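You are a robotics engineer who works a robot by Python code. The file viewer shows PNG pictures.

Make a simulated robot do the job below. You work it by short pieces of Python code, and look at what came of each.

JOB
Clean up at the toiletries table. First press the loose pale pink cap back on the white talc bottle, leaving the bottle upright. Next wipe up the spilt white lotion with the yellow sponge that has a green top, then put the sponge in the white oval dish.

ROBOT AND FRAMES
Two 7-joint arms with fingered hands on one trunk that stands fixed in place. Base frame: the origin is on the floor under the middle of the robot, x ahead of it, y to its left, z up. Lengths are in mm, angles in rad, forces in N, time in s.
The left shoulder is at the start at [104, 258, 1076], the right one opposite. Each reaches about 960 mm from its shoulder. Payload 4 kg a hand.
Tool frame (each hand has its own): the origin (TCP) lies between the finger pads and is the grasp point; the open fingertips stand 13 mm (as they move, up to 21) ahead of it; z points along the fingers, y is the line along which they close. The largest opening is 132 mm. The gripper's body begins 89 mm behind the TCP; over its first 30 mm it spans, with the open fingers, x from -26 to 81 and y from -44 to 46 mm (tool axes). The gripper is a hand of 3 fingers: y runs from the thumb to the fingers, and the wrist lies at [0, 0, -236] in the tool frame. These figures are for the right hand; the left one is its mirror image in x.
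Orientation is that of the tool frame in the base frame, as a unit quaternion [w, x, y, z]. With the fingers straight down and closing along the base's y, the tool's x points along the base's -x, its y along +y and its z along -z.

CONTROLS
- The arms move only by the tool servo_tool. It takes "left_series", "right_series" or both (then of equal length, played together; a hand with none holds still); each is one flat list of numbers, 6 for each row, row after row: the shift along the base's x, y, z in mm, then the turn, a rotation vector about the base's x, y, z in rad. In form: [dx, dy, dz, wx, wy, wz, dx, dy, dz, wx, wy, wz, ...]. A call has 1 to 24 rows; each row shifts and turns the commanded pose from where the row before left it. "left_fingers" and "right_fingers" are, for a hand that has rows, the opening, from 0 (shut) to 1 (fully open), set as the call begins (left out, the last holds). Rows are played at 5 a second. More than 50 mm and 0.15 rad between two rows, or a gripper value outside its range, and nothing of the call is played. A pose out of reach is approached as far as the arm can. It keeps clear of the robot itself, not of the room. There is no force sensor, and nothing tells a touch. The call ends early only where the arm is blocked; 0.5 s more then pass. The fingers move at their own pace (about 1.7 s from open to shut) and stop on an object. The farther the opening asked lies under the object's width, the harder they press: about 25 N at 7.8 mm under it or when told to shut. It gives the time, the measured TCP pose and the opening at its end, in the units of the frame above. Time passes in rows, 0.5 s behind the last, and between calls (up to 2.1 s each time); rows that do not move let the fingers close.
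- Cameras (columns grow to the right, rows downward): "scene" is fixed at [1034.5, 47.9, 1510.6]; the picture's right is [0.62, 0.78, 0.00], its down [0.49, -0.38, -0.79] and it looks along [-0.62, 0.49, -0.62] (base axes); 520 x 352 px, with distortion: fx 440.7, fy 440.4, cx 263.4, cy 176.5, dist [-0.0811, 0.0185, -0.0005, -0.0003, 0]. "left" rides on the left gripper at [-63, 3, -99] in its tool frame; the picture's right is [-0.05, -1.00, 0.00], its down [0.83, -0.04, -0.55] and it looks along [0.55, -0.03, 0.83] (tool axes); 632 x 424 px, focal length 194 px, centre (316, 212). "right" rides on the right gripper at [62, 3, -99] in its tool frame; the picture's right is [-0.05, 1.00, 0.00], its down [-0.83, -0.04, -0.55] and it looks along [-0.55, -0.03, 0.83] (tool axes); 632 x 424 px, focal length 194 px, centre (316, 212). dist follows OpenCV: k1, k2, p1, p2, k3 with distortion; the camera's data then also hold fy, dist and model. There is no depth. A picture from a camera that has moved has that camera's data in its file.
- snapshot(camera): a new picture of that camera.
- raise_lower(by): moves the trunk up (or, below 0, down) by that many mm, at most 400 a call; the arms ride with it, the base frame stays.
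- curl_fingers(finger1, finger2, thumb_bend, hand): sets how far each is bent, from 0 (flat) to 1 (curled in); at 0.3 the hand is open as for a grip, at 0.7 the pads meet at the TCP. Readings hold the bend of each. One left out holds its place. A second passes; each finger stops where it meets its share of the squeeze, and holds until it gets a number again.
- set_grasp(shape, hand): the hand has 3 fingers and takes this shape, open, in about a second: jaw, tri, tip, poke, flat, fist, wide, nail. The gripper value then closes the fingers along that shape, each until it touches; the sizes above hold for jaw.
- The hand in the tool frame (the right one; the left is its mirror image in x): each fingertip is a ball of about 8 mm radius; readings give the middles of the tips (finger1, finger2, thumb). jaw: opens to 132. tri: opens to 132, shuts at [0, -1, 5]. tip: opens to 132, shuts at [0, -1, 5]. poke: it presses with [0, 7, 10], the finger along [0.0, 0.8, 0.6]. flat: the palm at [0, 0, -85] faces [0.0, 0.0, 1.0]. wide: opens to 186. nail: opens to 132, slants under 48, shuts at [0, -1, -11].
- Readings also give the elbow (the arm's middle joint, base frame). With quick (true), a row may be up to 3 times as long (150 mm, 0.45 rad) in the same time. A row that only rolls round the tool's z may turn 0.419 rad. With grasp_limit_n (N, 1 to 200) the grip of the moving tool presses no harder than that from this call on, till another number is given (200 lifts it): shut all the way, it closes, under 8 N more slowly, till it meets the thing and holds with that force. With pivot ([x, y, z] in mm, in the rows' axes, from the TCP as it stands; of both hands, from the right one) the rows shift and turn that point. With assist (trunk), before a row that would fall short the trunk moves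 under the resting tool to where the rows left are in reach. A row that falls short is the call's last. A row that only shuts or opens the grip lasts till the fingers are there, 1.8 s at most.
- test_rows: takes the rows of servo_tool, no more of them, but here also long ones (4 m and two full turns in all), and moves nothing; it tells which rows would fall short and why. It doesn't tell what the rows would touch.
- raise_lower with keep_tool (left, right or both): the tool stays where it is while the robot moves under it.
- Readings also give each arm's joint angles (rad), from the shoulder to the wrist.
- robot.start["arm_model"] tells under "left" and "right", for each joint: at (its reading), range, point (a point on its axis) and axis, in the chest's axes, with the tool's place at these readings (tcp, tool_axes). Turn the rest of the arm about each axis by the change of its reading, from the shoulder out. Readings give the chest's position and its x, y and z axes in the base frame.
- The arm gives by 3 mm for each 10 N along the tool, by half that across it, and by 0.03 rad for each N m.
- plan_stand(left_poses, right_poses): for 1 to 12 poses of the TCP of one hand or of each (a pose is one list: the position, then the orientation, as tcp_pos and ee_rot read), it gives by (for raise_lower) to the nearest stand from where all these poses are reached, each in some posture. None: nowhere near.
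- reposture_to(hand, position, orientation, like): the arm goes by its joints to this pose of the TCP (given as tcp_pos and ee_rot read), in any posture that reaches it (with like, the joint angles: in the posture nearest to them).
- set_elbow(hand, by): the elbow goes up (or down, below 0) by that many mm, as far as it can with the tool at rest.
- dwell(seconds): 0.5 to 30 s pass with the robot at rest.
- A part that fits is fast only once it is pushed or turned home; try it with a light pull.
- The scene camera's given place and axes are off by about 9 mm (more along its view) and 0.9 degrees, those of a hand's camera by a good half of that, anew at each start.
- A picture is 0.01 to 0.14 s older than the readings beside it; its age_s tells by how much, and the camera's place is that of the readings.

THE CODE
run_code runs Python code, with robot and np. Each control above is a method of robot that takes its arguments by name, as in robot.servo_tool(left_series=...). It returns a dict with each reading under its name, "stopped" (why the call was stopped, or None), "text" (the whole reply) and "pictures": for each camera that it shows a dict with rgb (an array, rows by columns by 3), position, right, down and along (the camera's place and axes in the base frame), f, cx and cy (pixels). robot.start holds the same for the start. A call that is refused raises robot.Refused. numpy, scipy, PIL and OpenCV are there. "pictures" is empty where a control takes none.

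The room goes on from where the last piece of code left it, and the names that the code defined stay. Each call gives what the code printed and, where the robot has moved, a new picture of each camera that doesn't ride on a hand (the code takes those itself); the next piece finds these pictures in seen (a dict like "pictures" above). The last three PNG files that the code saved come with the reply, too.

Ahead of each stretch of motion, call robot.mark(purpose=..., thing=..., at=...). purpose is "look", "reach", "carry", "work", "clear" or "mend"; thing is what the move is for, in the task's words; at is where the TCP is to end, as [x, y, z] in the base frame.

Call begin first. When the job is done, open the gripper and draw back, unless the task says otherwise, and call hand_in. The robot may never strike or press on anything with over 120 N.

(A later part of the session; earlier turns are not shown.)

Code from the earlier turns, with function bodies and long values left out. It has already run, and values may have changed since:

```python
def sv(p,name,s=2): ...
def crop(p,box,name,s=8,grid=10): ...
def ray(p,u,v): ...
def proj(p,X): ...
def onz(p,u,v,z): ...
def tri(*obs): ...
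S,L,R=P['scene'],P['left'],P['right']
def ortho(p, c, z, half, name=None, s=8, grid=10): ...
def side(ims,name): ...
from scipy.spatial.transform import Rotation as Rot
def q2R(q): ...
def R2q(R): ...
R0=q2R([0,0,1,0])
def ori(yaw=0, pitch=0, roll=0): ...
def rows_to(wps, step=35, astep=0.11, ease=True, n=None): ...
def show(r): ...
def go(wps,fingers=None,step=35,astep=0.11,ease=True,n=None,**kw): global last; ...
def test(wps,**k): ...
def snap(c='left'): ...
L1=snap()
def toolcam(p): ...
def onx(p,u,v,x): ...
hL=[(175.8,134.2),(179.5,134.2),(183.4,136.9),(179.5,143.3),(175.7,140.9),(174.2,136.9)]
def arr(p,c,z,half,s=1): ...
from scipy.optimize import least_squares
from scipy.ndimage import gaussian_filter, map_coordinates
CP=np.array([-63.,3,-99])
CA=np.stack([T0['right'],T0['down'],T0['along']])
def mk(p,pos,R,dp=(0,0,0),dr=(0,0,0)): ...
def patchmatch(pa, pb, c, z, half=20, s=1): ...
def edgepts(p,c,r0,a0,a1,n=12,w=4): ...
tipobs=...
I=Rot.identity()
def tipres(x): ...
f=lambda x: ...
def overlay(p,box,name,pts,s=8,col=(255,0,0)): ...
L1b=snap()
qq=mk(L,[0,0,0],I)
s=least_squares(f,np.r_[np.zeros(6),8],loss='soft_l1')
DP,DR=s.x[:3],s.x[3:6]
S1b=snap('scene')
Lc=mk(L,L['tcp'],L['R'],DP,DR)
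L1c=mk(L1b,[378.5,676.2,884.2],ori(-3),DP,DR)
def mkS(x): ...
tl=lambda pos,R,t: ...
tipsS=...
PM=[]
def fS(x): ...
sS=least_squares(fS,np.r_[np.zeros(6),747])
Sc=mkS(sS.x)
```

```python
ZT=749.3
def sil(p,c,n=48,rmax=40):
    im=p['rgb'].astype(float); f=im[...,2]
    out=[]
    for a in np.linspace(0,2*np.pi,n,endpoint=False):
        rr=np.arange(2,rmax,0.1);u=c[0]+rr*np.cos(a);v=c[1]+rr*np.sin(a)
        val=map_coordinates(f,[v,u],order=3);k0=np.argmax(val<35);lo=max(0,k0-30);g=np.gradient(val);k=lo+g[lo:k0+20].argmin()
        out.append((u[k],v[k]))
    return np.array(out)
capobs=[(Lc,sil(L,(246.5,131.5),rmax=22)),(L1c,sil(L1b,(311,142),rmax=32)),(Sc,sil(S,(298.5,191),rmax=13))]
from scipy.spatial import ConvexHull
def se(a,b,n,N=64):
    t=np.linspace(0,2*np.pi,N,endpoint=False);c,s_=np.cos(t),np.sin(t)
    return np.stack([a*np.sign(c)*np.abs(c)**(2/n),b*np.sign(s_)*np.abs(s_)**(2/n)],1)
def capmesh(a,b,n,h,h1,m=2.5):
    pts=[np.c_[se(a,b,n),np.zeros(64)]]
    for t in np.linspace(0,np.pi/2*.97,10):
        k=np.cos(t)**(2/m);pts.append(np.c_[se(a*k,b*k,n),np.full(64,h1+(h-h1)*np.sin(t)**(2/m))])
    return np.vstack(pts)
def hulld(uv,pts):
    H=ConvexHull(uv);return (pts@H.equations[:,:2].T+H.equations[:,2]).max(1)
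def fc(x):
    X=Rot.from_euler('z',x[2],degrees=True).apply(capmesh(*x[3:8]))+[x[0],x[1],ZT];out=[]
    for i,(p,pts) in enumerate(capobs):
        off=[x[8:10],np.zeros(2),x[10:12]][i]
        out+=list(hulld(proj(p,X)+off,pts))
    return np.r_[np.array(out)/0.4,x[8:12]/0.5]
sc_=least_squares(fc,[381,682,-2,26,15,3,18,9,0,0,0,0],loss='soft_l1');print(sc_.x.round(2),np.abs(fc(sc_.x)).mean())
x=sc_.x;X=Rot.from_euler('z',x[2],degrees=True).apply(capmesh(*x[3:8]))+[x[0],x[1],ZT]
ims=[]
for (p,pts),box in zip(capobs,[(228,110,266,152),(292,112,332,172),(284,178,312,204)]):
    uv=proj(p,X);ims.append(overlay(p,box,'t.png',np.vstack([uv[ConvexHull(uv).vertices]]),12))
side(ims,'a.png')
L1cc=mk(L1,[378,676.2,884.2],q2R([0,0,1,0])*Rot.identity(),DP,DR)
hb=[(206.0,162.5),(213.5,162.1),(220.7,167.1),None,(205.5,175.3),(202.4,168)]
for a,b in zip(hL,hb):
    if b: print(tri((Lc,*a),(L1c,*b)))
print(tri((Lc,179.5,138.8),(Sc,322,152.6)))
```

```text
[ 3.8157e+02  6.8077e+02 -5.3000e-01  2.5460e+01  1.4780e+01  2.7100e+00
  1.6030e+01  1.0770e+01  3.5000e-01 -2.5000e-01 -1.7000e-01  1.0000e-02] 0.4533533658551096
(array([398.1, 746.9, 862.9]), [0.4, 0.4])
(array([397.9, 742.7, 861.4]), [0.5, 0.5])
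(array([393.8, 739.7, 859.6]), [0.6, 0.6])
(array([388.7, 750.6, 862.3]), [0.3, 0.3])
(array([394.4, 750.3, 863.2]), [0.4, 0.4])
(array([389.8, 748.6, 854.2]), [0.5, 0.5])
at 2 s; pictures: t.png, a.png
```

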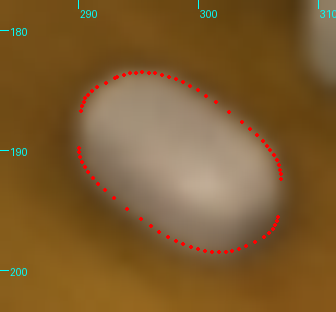

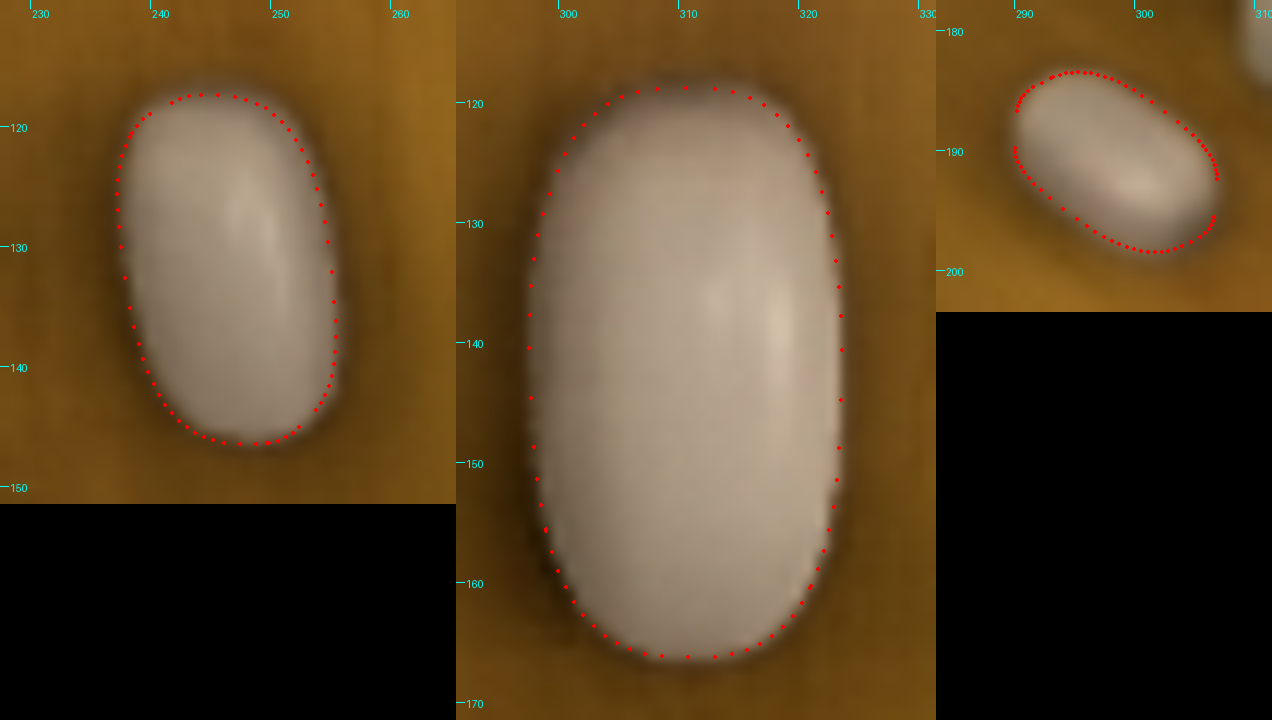

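```python
robot.mark(purpose='reach',thing='pale pink cap',at=[382,660,763])
r=go([([382,660,862],ori(-1)),([382,660,788],ori(-1))],fingers=0.6,step=22)
L2=snap();S2=snap('scene');sv(L2,'a.png',2);crop(S2,(240,90,350,215),'b.png',7);print(L2['position'])
```

```text
stopped None t 4.7 tcp [379.3, 660.0, 790.4] cmd [382. 660. 788.] rot err deg [ 0.11 -0.    0.08] w 78.1
 tips [[-11.4, 46.8, 5.0], [12.1, 46.5, 4.6], [-0.3, -49.1, 3.6]] bend [0.46, 0.46, 0.47] q [0.977, 2.009, -1.152, 1.669, -1.251, 1.145, -1.918] elbow [38.9, 579.0, 1177.7] chest [70.3, 2.4, 1085.6]
[442.4 663.5 888.5]
at 5 s; pictures: scene, a.png, b.png
```

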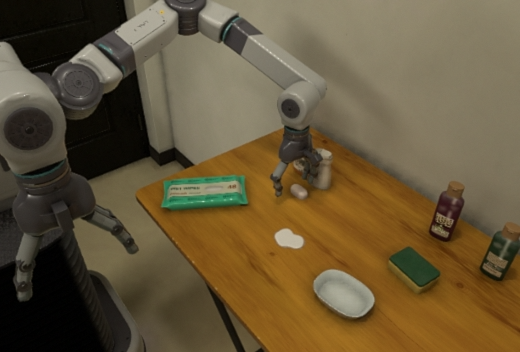

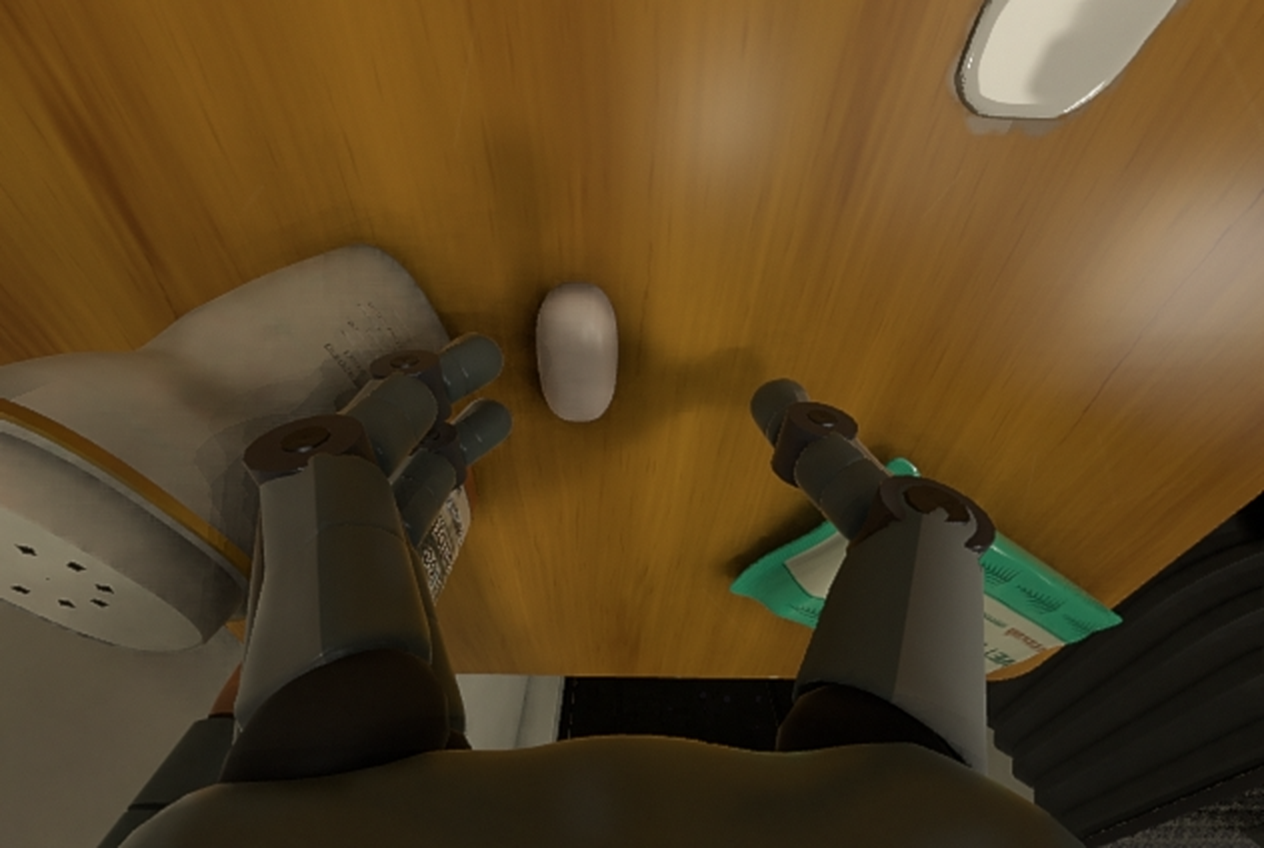

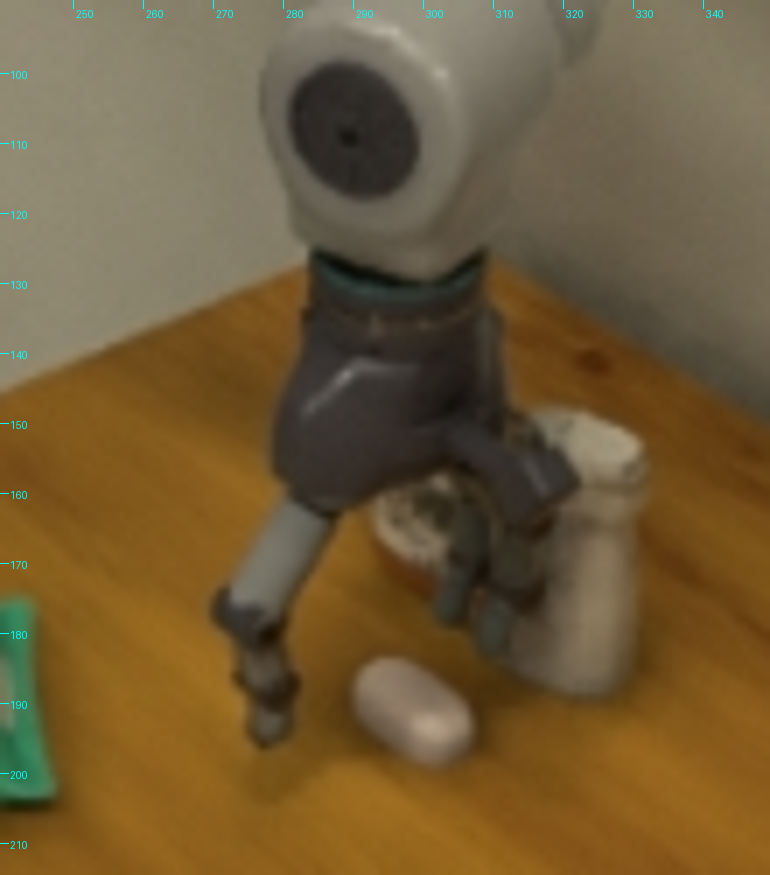

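```python
def fromcam(p):
    # tool pose implied by the camera data, averaged with the tcp reading
    A=np.stack([p['right'],p['down'],p['along']]);R=Rot.align_vectors(A,CA)[0]
    return p['position']-R.apply(CP),R
for p in (L,L1,L1b,L2):
    a,R_=fromcam(p);print(a.round(1),p['tcp'],np.degrees((R_*R0.inv()).as_rotvec()).round(2))
L2c=mk(L2,[379.4,660.2,789.8],ori(-1),DP,DR)
for z in (747,751):
  print(z)
  for c in [(450,840),(450,790),(450,680),(430,610),(440,450),(400,450),(400,540),(260,670)]:
    sh,sc,J=patchmatch(L1c,L2c,c,z)
    print(c,sh.round(1),round(float(sc),2),end=' | ')
  print()
def capfit2(p,pts,x0,z=ZT):
    def g(x):
        X=Rot.from_euler('z',x[2],degrees=True).apply(capmesh(*sc_.x[3:8]))+[x[0],x[1],x[3]]
        return hulld(proj(p,X),pts)
    s=least_squares(g,list(x0)+[z],loss='soft_l1',f_scale=.5);return s.x.round(2),np.abs(s.fun).mean()
pts2=sil(L2,(288.5,176),rmax=45)
print(capfit2(L2c,pts2,[381,681,0]))
side([crop(S,(300,140,340,195),'t.png',10),crop(S2,(300,140,340,195),'t.png',10),overlay(L2,(260,135,320,220),'t.png',pts2,7)],'a.png')
crop(L2,(0,180,140,335),'b.png',7)
```

```text
[ 405.   550.6 1050.6] [ 406.9  550.1 1050.3] [-0.11  0.    0.  ]
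[377.7 676.7 883.6] [376.9 676.6 884.4] [ 0.09  0.12 -3.06]
[378.8 676.2 883.2] [377.  676.3 884.2] [-0.2   0.1  -2.96]
[379.5 661.8 789.4] [379.3 660.  790.4] [ 0.07 -0.07 -1.12]
747
(450, 840) [ 3.6 -0.7] 0.11 | (450, 790) [-8.4 -0.6] 0.78 | (450, 680) [-6.2 -2.1] 0.45 | (430, 610) [-1.1 -0.9] 0.98 | (440, 450) [ 5.6 -2.8] 0.07 | (400, 450) [-1.4 -2.3] 0.26 | (400, 540) [-1.3 -1.4] 0.98 | (260, 670) [-1.4 -0.7] 0.84 | 
751
(450, 840) [ 4.4 -3.4] 0.1 | (450, 790) [-8.4 -2.3] 0.69 | (450, 680) [-7.2 -2.3] 0.42 | (430, 610) [-1.2 -0.6] 0.99 | (440, 450) [-3.2 -8.4] 0.06 | (400, 450) [0.5 0.3] 0.27 | (400, 540) [-0.7 -0.2] 0.98 | (260, 670) [ 1.  -1.2] 0.85 | 
(array([ 3.8107e+02,  6.7967e+02, -3.6000e-01,  7.4935e+02]), np.float64(0.2707334825425853))
at 5 s; pictures: t.png, a.png, b.png
```

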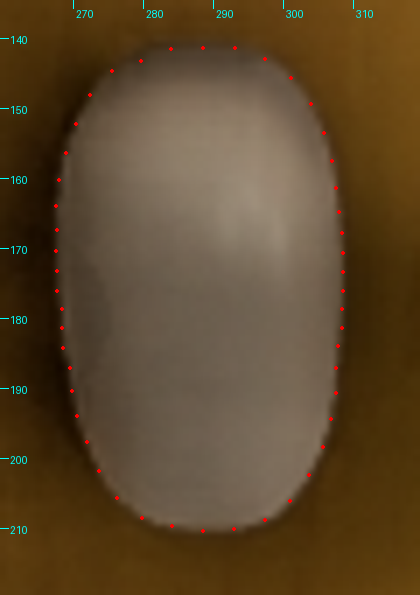

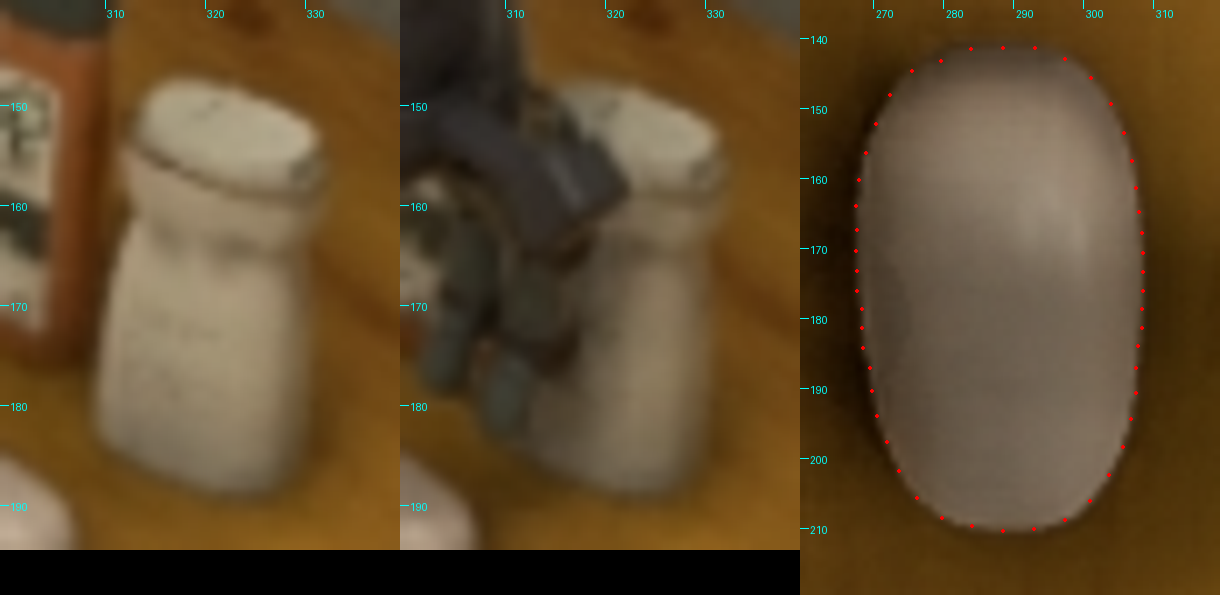

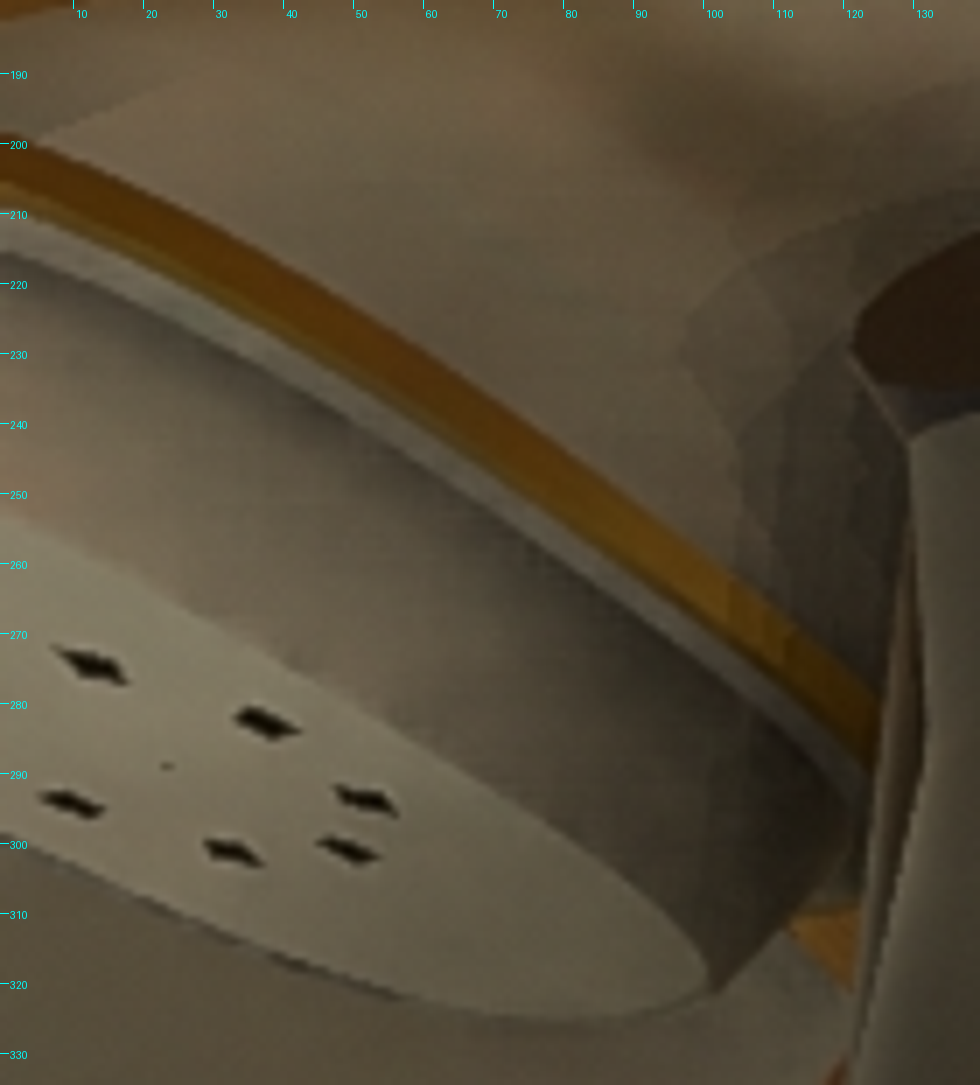

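```python
r=go([([383.3,660,762],ori(-1))],step=10)
if r['stopped'] is None and abs(r['left_tcp_pos'][2]-762.5)<3:
    r=robot.servo_tool(left_series=[0]*6,left_fingers=0.0,grasp_limit_n=16);show(r);last=r
L3=snap();S3=snap('scene');sv(L3,'a.png',2);crop(S3,(240,110,350,225),'b.png',7);print(fromcam(L3)[0])
```

```text
stopped None t 5.9 tcp [379.7, 657.6, 764.0] cmd [383.3 660.  762. ] rot err deg [0.   0.   0.08] w 78.1
 tips [[-11.4, 46.8, 5.0], [12.1, 46.5, 4.6], [-0.3, -49.1, 3.6]] bend [0.46, 0.46, 0.47] q [0.958, 1.976, -1.182, 1.656, -1.264, 1.094, -1.911] elbow [46.3, 584.4, 1164.6] chest [70.4, 2.5, 1085.5]
stopped None t 8.6 tcp [380.0, 657.5, 764.2] cmd [383.3 660.  762. ] rot err deg [0.   0.   0.08] w 25.9
 tips [[-11.8, 18.7, 5.1], [12.7, 19.0, 4.9], [0.2, -21.6, 4.3]] bend [0.63, 0.63, 0.62] q [0.958, 1.976, -1.182, 1.656, -1.264, 1.094, -1.911] elbow [46.3, 584.4, 1164.6] chest [70.4, 2.4, 1085.6]
[380.85809469 660.53093407 764.26077522]
at 9 s; pictures: scene, a.png, b.png
```

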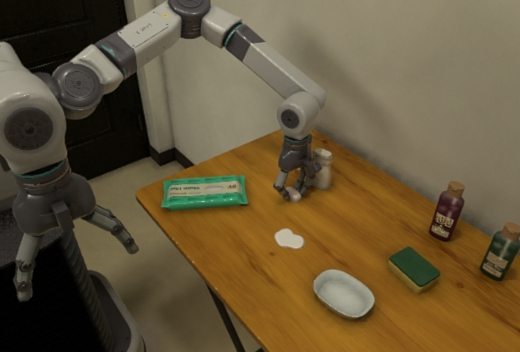

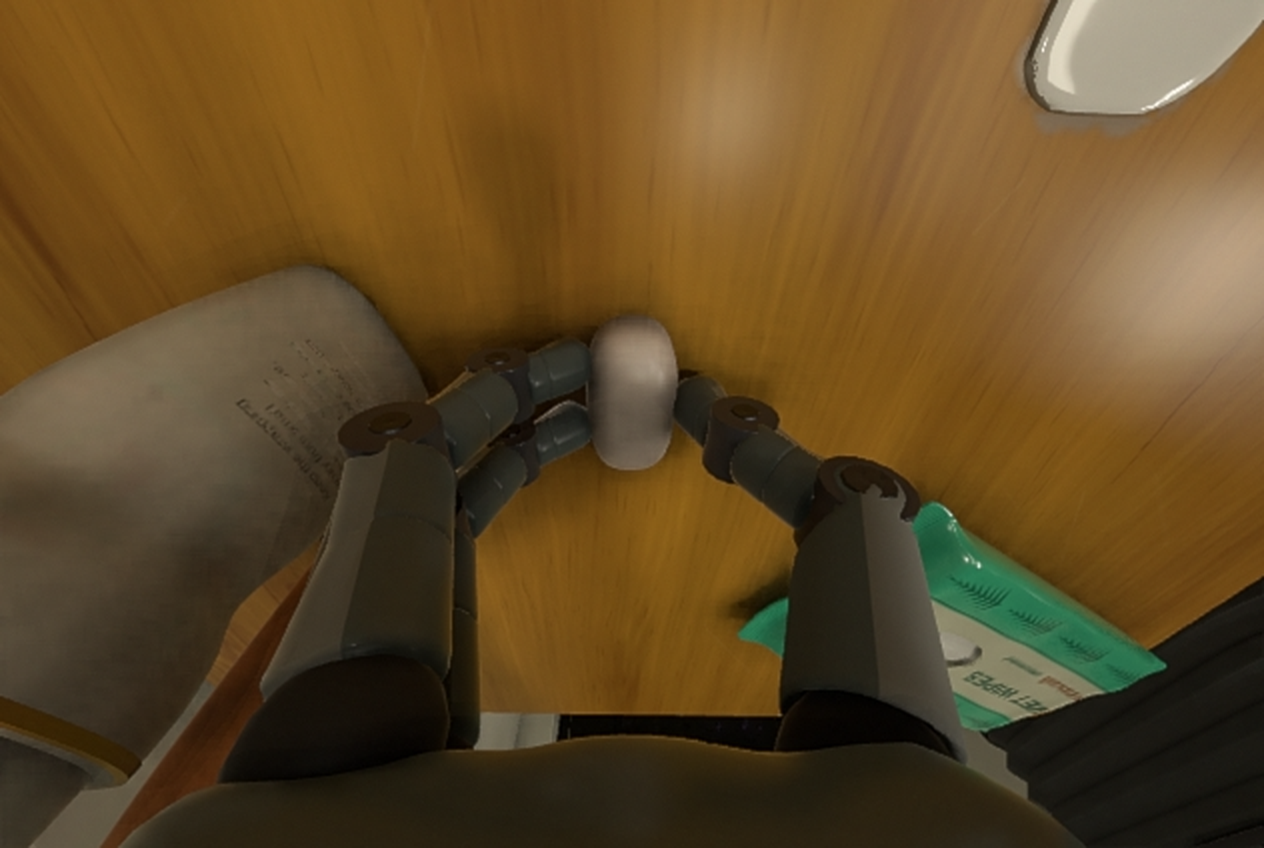

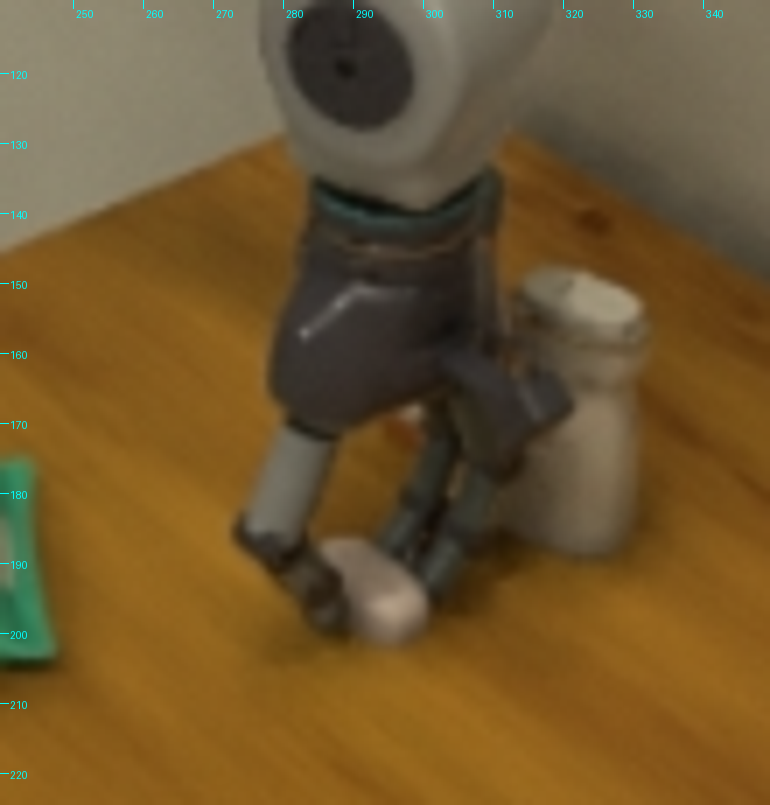

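```python
crop(L1b,(178,118,258,198),'a.png',12,grid=5)
crop(L,(160,110,210,160),'b.png',18,grid=5)
crop(L3,(270,145,365,245),'c.png',10,grid=5)
```

```text
at 9 s; pictures: a.png, b.png, c.png
```

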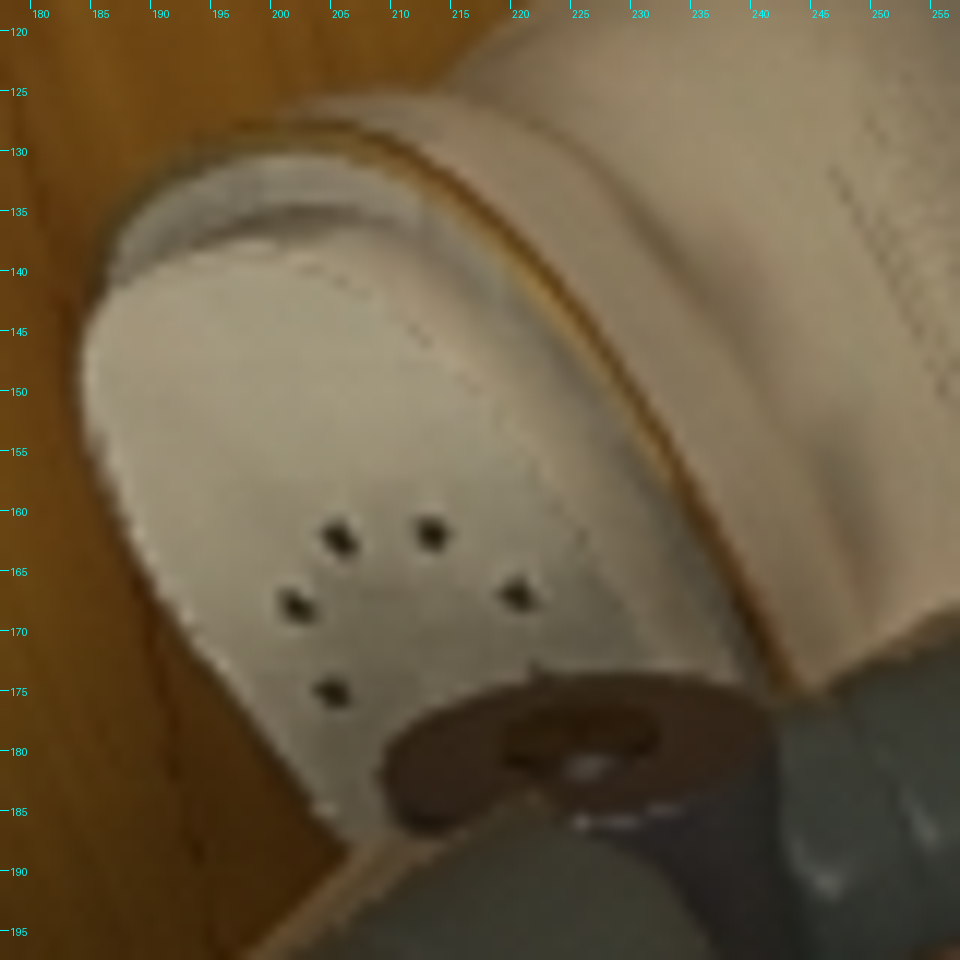

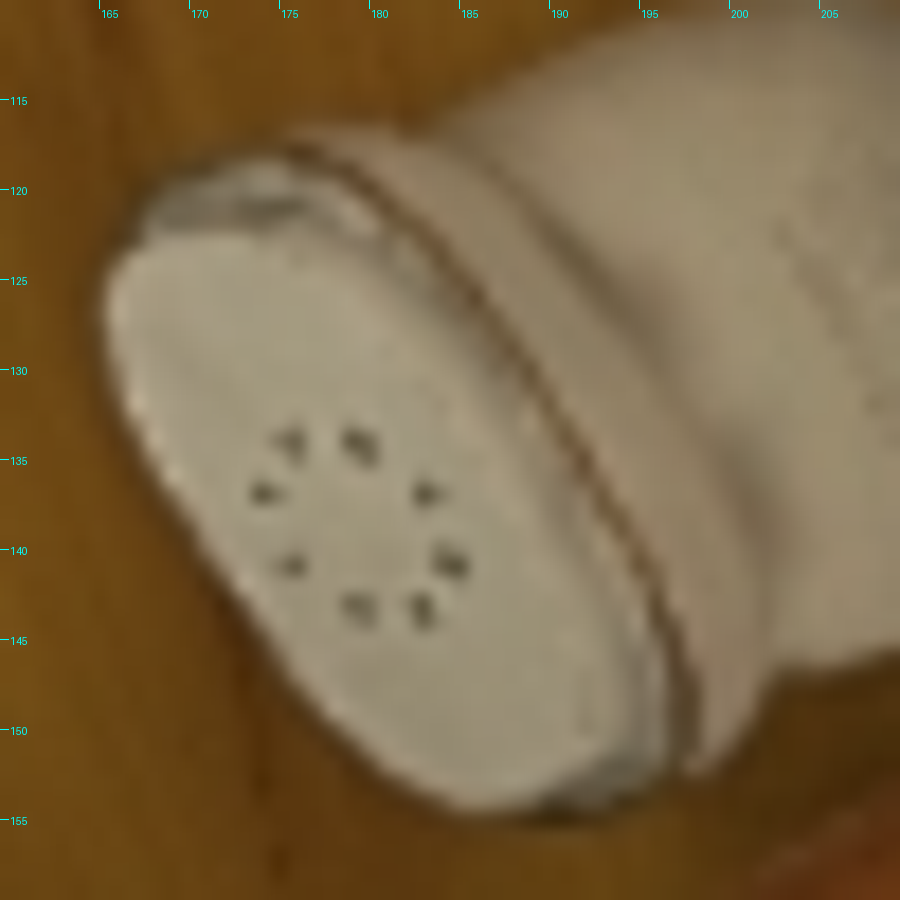

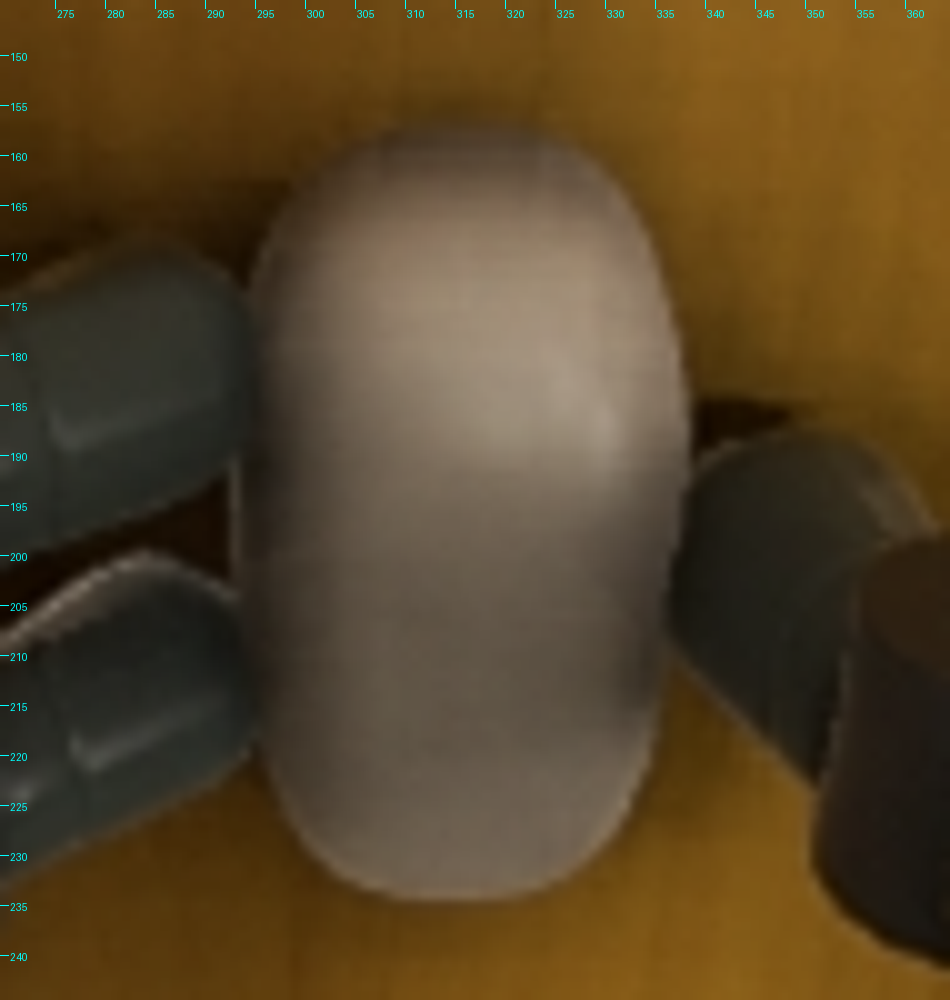

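```python
def px(o,s,l): return np.array(l,float)/s+np.array(o)-.5
BO=[]
BO.append(dict(p=L,pos=[405.5,550.3,1050.4],R=ori(0),
 top=px((160,110),18,[(105,310),(115,385),(150,460),(200,545),(250,630),(310,705),(380,768),(450,803),(510,805),(560,775),(600,745),(125,258),(170,236),(230,232)]),
 ring=px((160,110),18,[(160,192),(210,168),(270,160),(330,180),(400,235),(470,315),(540,415),(600,520),(650,620),(668,700),(660,770)]),
 holes=px((160,110),18,[(292,443),(359,444),(427,493),(449,565),(423,610),(359,608),(292,566),(264,493)])))
BO.append(dict(p=L1b,pos=[377.8,676.3,884.],R=ori(-3),
 top=px((178,118),12,[(84,370),(90,430),(110,490),(135,560),(175,620),(230,685),(290,770),(335,835),(95,315),(120,285),(170,258),(240,245),(320,267),(370,293),(425,338),(470,393),(540,475),(585,538),(620,605)]),
 ring=px((178,118),12,[(110,255),(135,212),(190,177),(250,156),(310,155),(380,175),(440,218),(500,272),(560,338),(620,425),(680,515),(730,605),(765,675)]),
 holes=px((178,118),12,[(339,539),(432,534),(518,595),(297,606),(333,692)])))
BO.append(dict(p=L2,pos=[379.5,660.3,789.8],R=ori(-1),
 top=px((0,180),7,[(0,520),(100,568),(200,615),(300,668),(400,722),(500,778),(600,845),(680,920),(712,975),(660,1010),(560,1018),(400,998),(250,950),(100,880),(0,835)]),
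 ring=px((0,180),7,[(0,208),(100,253),(200,305),(300,365),(400,428),(500,497),(600,568),(700,643),(800,722),(865,780)]),
 holes=px((0,180),7,[(92,666),(265,722),(365,800),(350,850),(232,852),(73,803)])))
def loop(x,a,b,n,z,N=200): return Rot.from_euler('z',x[2],degrees=True).apply(np.c_[se(a,b,n,N),np.zeros(N)])+[x[0],x[1],z]
def camof(o,d): return mk(o['p'],np.array(o['pos'])+d[:3],Rot.from_rotvec(d[3:6])*o['R'],DP,DR)
def bres(x,p,o):
    out=[]
    if len(o.get('top',[])): out+=list(hulld(proj(p,loop(x,x[4],x[5],x[6],x[3])),o['top']))
    if len(o.get('ring',[])): out+=list(hulld(proj(p,loop(x,x[8],x[9],x[10],x[3]-x[7])),o['ring']))
    if len(o.get('holes',[])):
        t=np.radians(x[12]+45*np.arange(8));H=proj(p,np.c_[x[0]+x[11]*np.cos(t),x[1]+x[11]*np.sin(t),np.full(8,x[3]+0.1)])
        for h in o['holes']:
            k=np.linalg.norm(H-h,axis=1).argmin();out+=list(H[k]-h)
    return out
def fb(x):
    out=[]
    for i,o in enumerate(BO):
        d=x[13+6*i:19+6*i];out+=list(np.array(bres(x,camof(o,d),o))/0.5)+list(d[:3]/0.8)+list(d[3:]/0.003)
    out+=list((proj(Sc,[x[0],x[1],x[3]])[0]-[322,152.6])/0.7)
    return np.array(out)
x0=np.r_[389.8,748.6,19,854,22,13,2.7,8,25,15,2.7,7,26,np.zeros(18)]
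sb=least_squares(fb,x0,loss='soft_l1');np.set_printoptions(suppress=True);print(sb.x[:13].round(2));print(sb.x[13:].reshape(-1,6).round(3));print(np.abs(sb.fun).mean(),np.sqrt(np.diag(np.linalg.inv(sb.jac.T@sb.jac)))[:13].round(2))
# cap in tool frame
TC=mk(L,[0,0,0],I,DP,DR)
cp3=px((270,145),10,[(460,120),(400,128),(340,158),(290,205),(258,265),(234,470),(236,560),(262,770),(290,835),(340,880),(400,900),(470,903),(540,890),(600,850),(640,785),(662,700),(690,440),(684,370),(668,280),(640,205),(595,155),(530,126)])
def capT(x): return (Rot.from_euler('xyz',[x[3],x[4],x[2]],degrees=True)*Rot.from_euler('x',180,degrees=True)).apply(capmesh(*sc_.x[3:8])-[0,0,9])+[x[0],x[1],x[5]-9]
def capfitT(pts,z0=14.7,zs=0.7,ts=1.5):
    g=lambda x:np.r_[hulld(proj(TC,capT(x)),pts)/0.4,x[3]/ts,x[4]/ts,(x[5]-z0)/zs]
    s=least_squares(g,[0,0,0,0,0,z0],loss='soft_l1');print('cap x,y,yaw,rx,ry,zbottom',s.x.round(2),np.abs(s.fun).mean().round(2));return s.x
cx3=capfitT(cp3)
```

```text
code15:15: RuntimeWarning: divide by zero encountered in power
  return np.stack([a*np.sign(c)*np.abs(c)**(2/n),b*np.sign(s_)*np.abs(s_)**(2/n)],1)
code15:15: RuntimeWarning: invalid value encountered in multiply
  return np.stack([a*np.sign(c)*np.abs(c)**(2/n),b*np.sign(s_)*np.abs(s_)**(2/n)],1)
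Traceback (most recent call last):
  File "code20", line 34, in <module>
    sb=least_squares(fb,x0,loss='soft_l1');np.set_printoptions(suppress=True);print(sb.x[:13].round(2));print(sb.x[13:].reshape(-1,6).round(3));print(np.abs(sb.fun).mean(),np.sqrt(np.diag(np.linalg.inv(sb.jac.T@sb.jac)))[:13].round(2))
  File "code20", line 30, in fb
    d=x[13+6*i:19+6*i];out+=list(np.array(bres(x,camof(o,d),o))/0.5)+list(d[:3]/0.8)+list(d[3:]/0.003)
                                          ~~~~^^^^^^^^^^^^^^^^
  File "code20", line 21, in bres
    if len(o.get('ring',[])): out+=list(hulld(proj(p,loop(x,x[8],x[9],x[10],x[3]-x[7])),o['ring']))
                                        ~~~~~^^^^^^^^^^^^^^^^^^^^^^^^^^^^^^^^^^^^^^^^^^^^^^^^^^^^^
  File "code15", line 22, in hulld
    H=ConvexHull(uv);return (pts@H.equations[:,:2].T+H.equations[:,2]).max(1)
ValueError: Points cannot contain NaN
at 9 s; pictures: none, as the robot has not moved
```

```python
np.set_printoptions(suppress=True)
lo=np.full(31,-np.inf);hi=np.full(31,np.inf);lo[[6,10]]=2;hi[[6,10]]=4
xs=np.r_[np.ones(13),np.tile([1,1,1,.003,.003,.003],3)];xs[[6,10]]=.1
sb=least_squares(fb,x0,bounds=(lo,hi),x_scale=xs);sb=least_squares(fb,sb.x,bounds=(lo,hi),x_scale=xs,loss='soft_l1')
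print(sb.x[:13].round(2));print(sb.x[13:].reshape(-1,6).round(3));print(np.abs(sb.fun).mean(),np.sqrt(np.diag(np.linalg.inv(sb.jac.T@sb.jac)))[:13].round(2))
TC=mk(L,[0,0,0],I,DP,DR)
cp3=px((270,145),10,[(460,120),(400,128),(340,158),(290,205),(258,265),(234,470),(236,560),(262,770),(290,835),(340,880),(400,900),(470,903),(540,890),(600,850),(640,785),(662,700),(690,440),(684,370),(668,280),(640,205),(595,155),(530,126)])
def capT(x): return (Rot.from_euler('xyz',[x[3],x[4],x[2]],degrees=True)*Rot.from_euler('x',180,degrees=True)).apply(capmesh(*sc_.x[3:8])-[0,0,9])+[x[0],x[1],x[5]-9]
def capfitT(pts,z0=14.7,zs=0.7,ts=1.5):
    g=lambda x:np.r_[hulld(proj(TC,capT(x)),pts)/0.4,x[3]/ts,x[4]/ts,(x[5]-z0)/zs]
    s=least_squares(g,[0,0,0,0,0,z0],loss='soft_l1');print('cap x,y,yaw,rx,ry,zbottom',s.x.round(2),np.abs(s.fun).mean().round(2));return s.x
cx3=capfitT(cp3)
```

```text
[388.28 748.84  18.42 856.3   22.99  12.75   2.57   7.9   26.22  14.26
   2.83   7.21  25.44]
[[-0.274  0.006 -0.036 -0.     0.001  0.001]
 [-0.121  0.392  0.075  0.     0.    -0.   ]
 [ 0.737 -0.515 -0.298  0.     0.001 -0.   ]]
0.5278879924100907 [0.78 1.02 0.53 1.09 0.27 0.18 0.1  0.22 0.29 0.3  0.13 0.11 0.52]
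cap x,y,yaw,rx,ry,zbottom [ 0.27 -0.77 -0.88  0.64  5.87 14.78] 0.99
at 9 s; pictures: none, as the robot has not moved
```

```python
def capmesh2(a,b,n,h,h1,m,tap):
    pts=[np.c_[se(a,b,n),np.zeros(64)]]
    for t in np.linspace(0,np.pi/2*.97,12):
        k=np.cos(t)**(2/m)
        pts.append(np.c_[se((a-tap)*k,(b-tap)*k,n),np.full(64,h1+(h-h1)*np.sin(t)**(2/m))])
    return np.vstack(pts)
def capT2(x,sh): return (Rot.from_euler('xyz',[x[3],x[4],x[2]],degrees=True)*Rot.from_euler('x',180,degrees=True)).apply(capmesh2(*sh)-[0,0,9])+[x[0],x[1],x[5]-9]
im=L2['rgb']
cobs=capobs+[(L2c,pts2)]
def fc2(x,free):
    sh=x[3:10]
    X=Rot.from_euler('z',x[2],degrees=True).apply(capmesh2(*sh))+[x[0],x[1],ZT];out=[]
    for i,(p,pts) in enumerate(cobs):
        off=x[10+2*i:12+2*i]
        out+=list(hulld(proj(p,X)+off,pts)/0.6)+list(off/[.5,.7,.5,1.2][i])
    y=x[18:24]
    out+=list(hulld(proj(TC,capT2(y,sh)),cp3)/0.4)+[y[3]/free,y[4]/free,(y[5]-14.7)/.7,(sh[5]-2.3)/.3,sh[6]/1]
    return np.array(out)
for free in (0.05,4):
    s2=least_squares(fc2,np.r_[381,680,0,26,15,2.7,16,10,2.3,0,np.zeros(8),0,-1,0,0,0,14.7],args=(free,),loss='soft_l1',x_scale=np.r_[np.ones(5),.1,1,1,.1,np.ones(15)])
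    print(s2.x.round(2),s2.cost)
    if free<1: s2a=s2
SH=s2a.x[3:10]
uv=proj(TC,capT2(s2a.x[18:24],SH));overlay(L3,(270,145,365,245),'a.png',uv[ConvexHull(uv).vertices],10)
```

```text
[381.17 680.38  -0.22  26.    14.83   2.7   21.18   8.16   2.36   0.19
   0.05  -0.36  -0.34  -0.03   0.01   0.17   0.77   0.55   0.89  -0.85
  -0.9   -0.     0.    13.99] 27.819030105745405
[381.16 680.45  -0.35  26.07  14.97   2.72  19.37   8.27   2.32   0.3
  -0.    -0.31  -0.3    0.1    0.01  -0.01   0.73   0.89   0.88  -0.91
  -0.7   -0.64   5.73  14.73] 24.49080525465375
at 9 s; pictures: a.png
```

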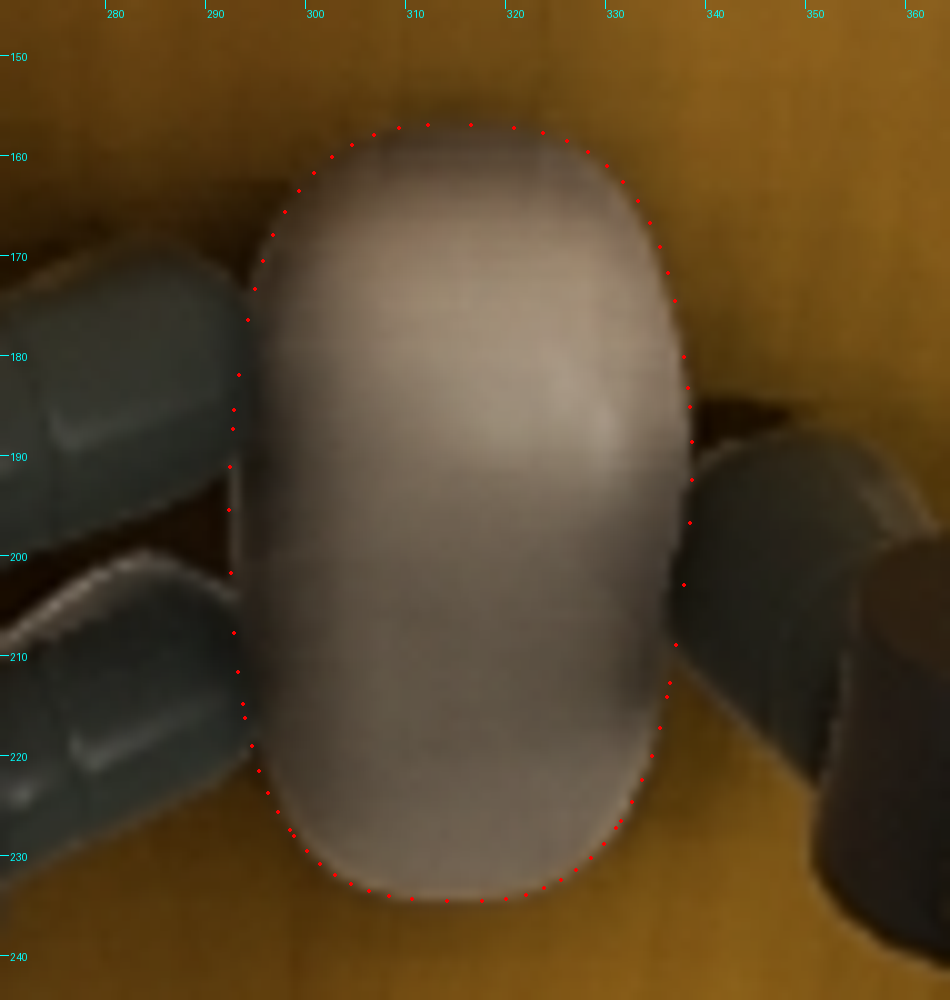

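```python
robot.mark(purpose='carry',thing='pale pink cap',at=[389,750,872])
r=go([([383.3,660,790],ori(-1)),([384,664,875],ori(0)),([386,690,895],ori(6)),([391.6,750.2,890],ori(17.5))],step=24)
L4=snap();S4=snap('scene');sv(L4,'a.png',2);crop(S4,(280,110,360,200),'b.png',10);print(fromcam(L4)[0])
crop(L4,(260,115,370,245),'c.png',8,grid=5)
```

```text
stopped None t 11.1 tcp [389.7, 750.8, 892.6] cmd [391.6 750.2 890. ] rot err deg [ 0.08  0.24 -0.14] w 25.8
 tips [[-11.8, 18.7, 5.1], [12.7, 19.0, 4.9], [0.2, -21.6, 4.3]] bend [0.63, 0.63, 0.62] q [0.922, 1.979, -0.92, 1.328, -1.196, 1.419, -1.831] elbow [52.7, 582.9, 1175.3] chest [70.5, 2.6, 1085.3]
[389.57310135 750.68201598 891.51898732]
at 11 s; pictures: scene, a.png, b.png, c.png
```

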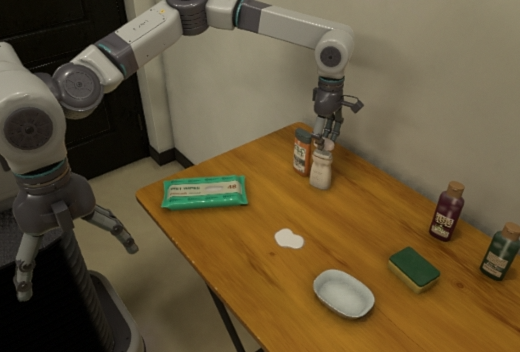

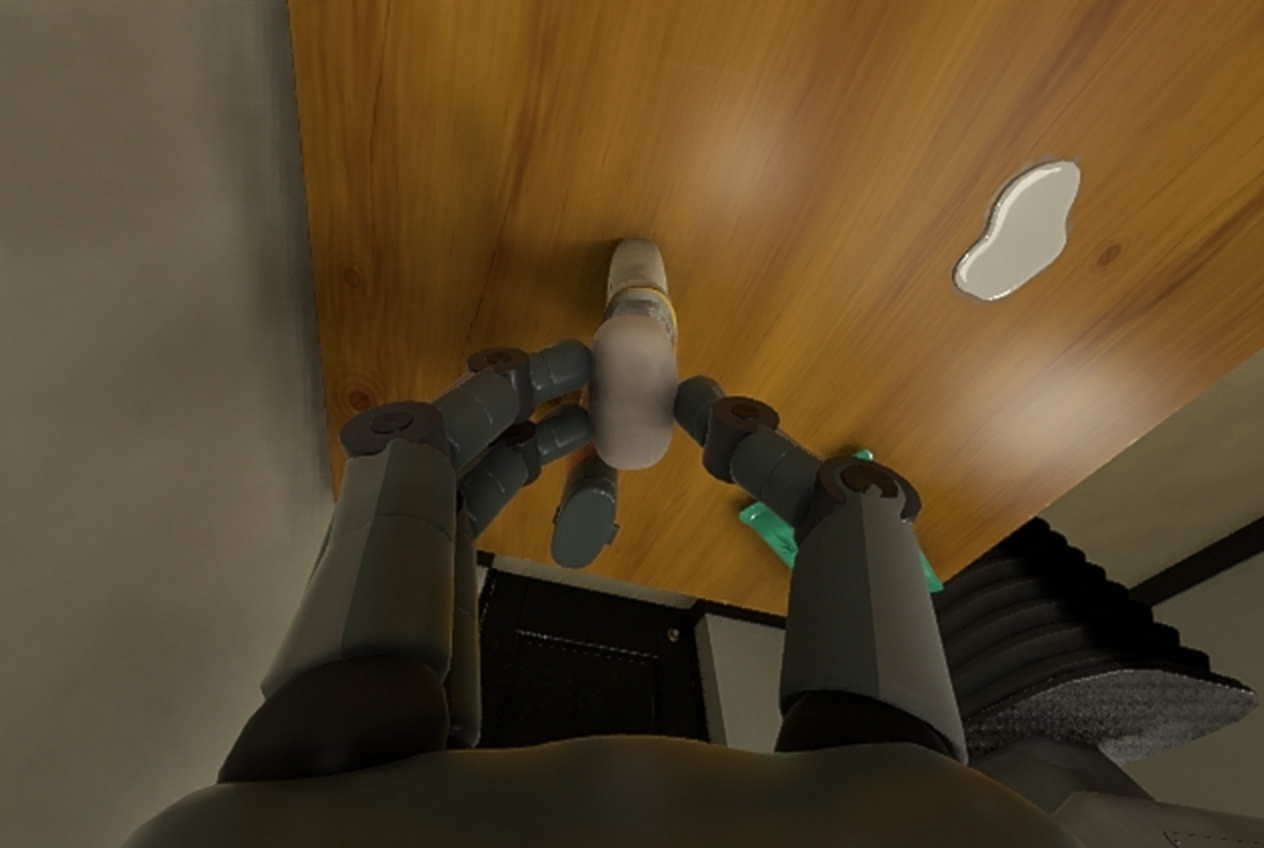

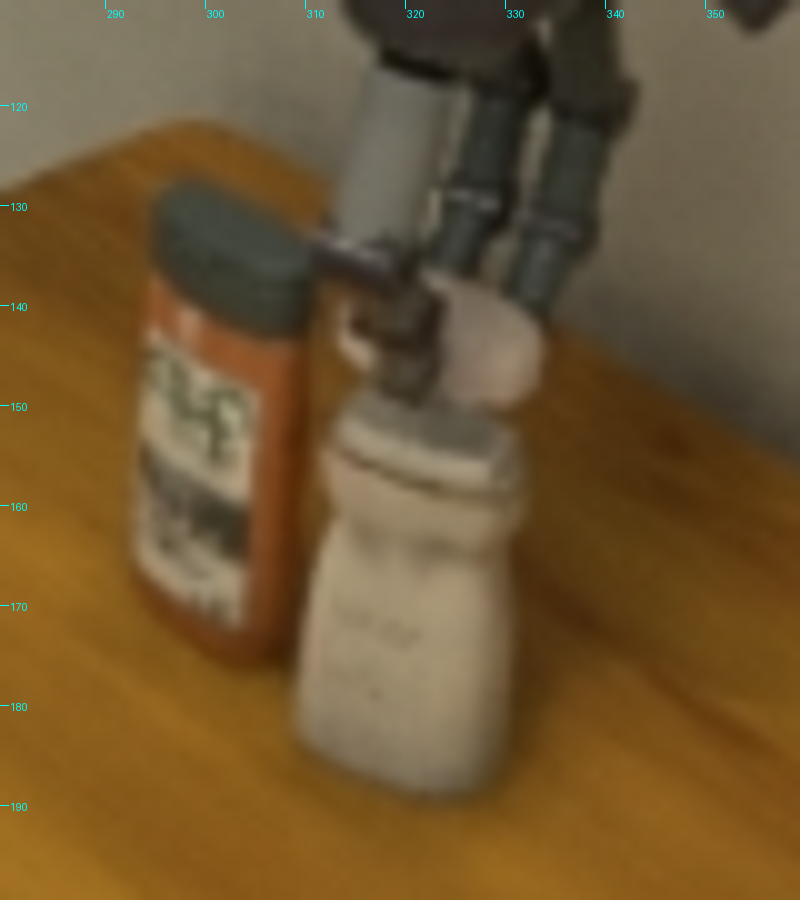

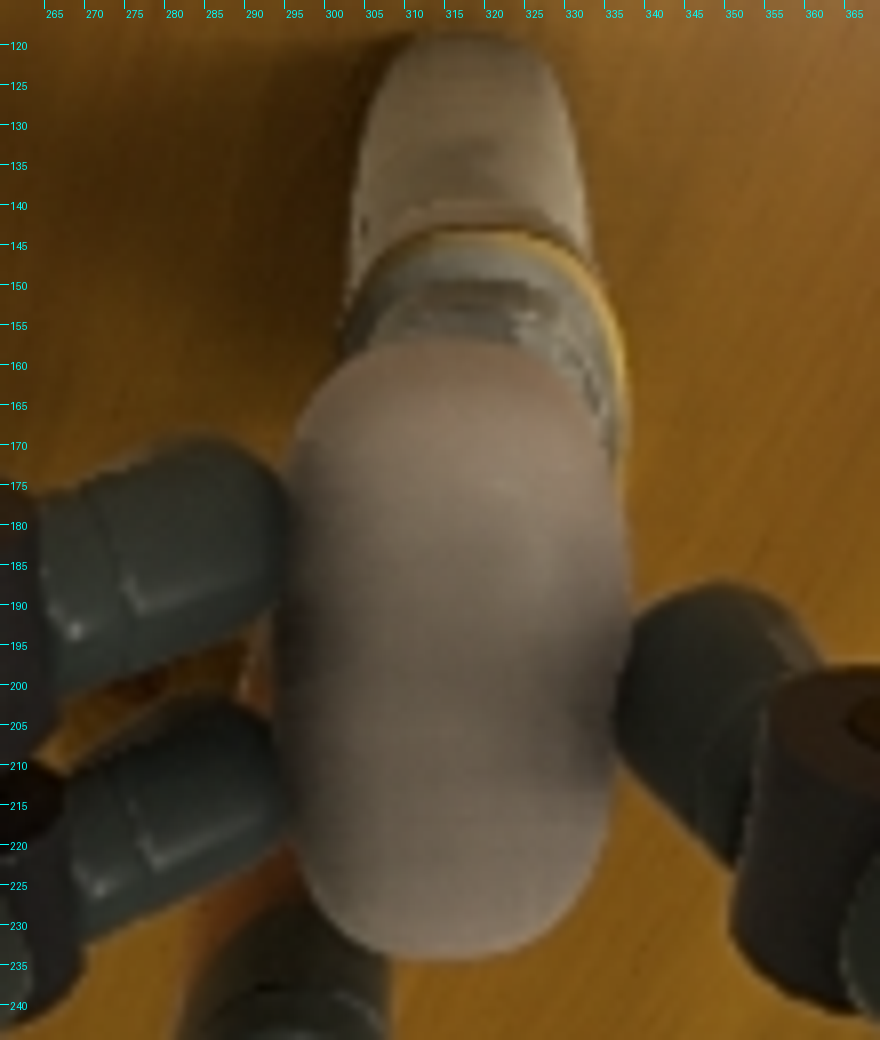

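```python
xb=sb.x[:13].copy()
pos4=np.array([389.6,750.7,891.8]);R4=ori(17.4)
L4c=mk(L4,pos4,R4,DP,DR)
im1=overlay(L4,(292,132,346,182),'t.png',np.vstack([proj(L4c,loop(xb,xb[4],xb[5],xb[6],xb[3],80)),proj(L4c,loop(xb,xb[8],xb[9],xb[10],xb[3]-xb[7],80))]),14)
im2=crop(L4,(292,132,346,182),'t.png',14,grid=5)
side([im1,im2],'a.png')
S4c=dict(Sc);S4c['rgb']=S4['rgb']
ims=[]
for y in (s2a.x[18:24],s2.x[18:24]):
    X=R4.apply(capT2(y,SH))+pos4;uv=proj(Sc,X)
    ims.append(overlay(S4,(305,128,342,168),'t.png',np.vstack([uv[ConvexHull(uv).vertices],proj(Sc,loop(xb,xb[8],xb[9],xb[10],xb[3]-xb[7],60))]),14))
ims.append(crop(S4,(305,128,342,168),'t.png',14))
side(ims,'b.png')
import os;os.remove('t.png')
```

```text
at 11 s; pictures: a.png, b.png
```

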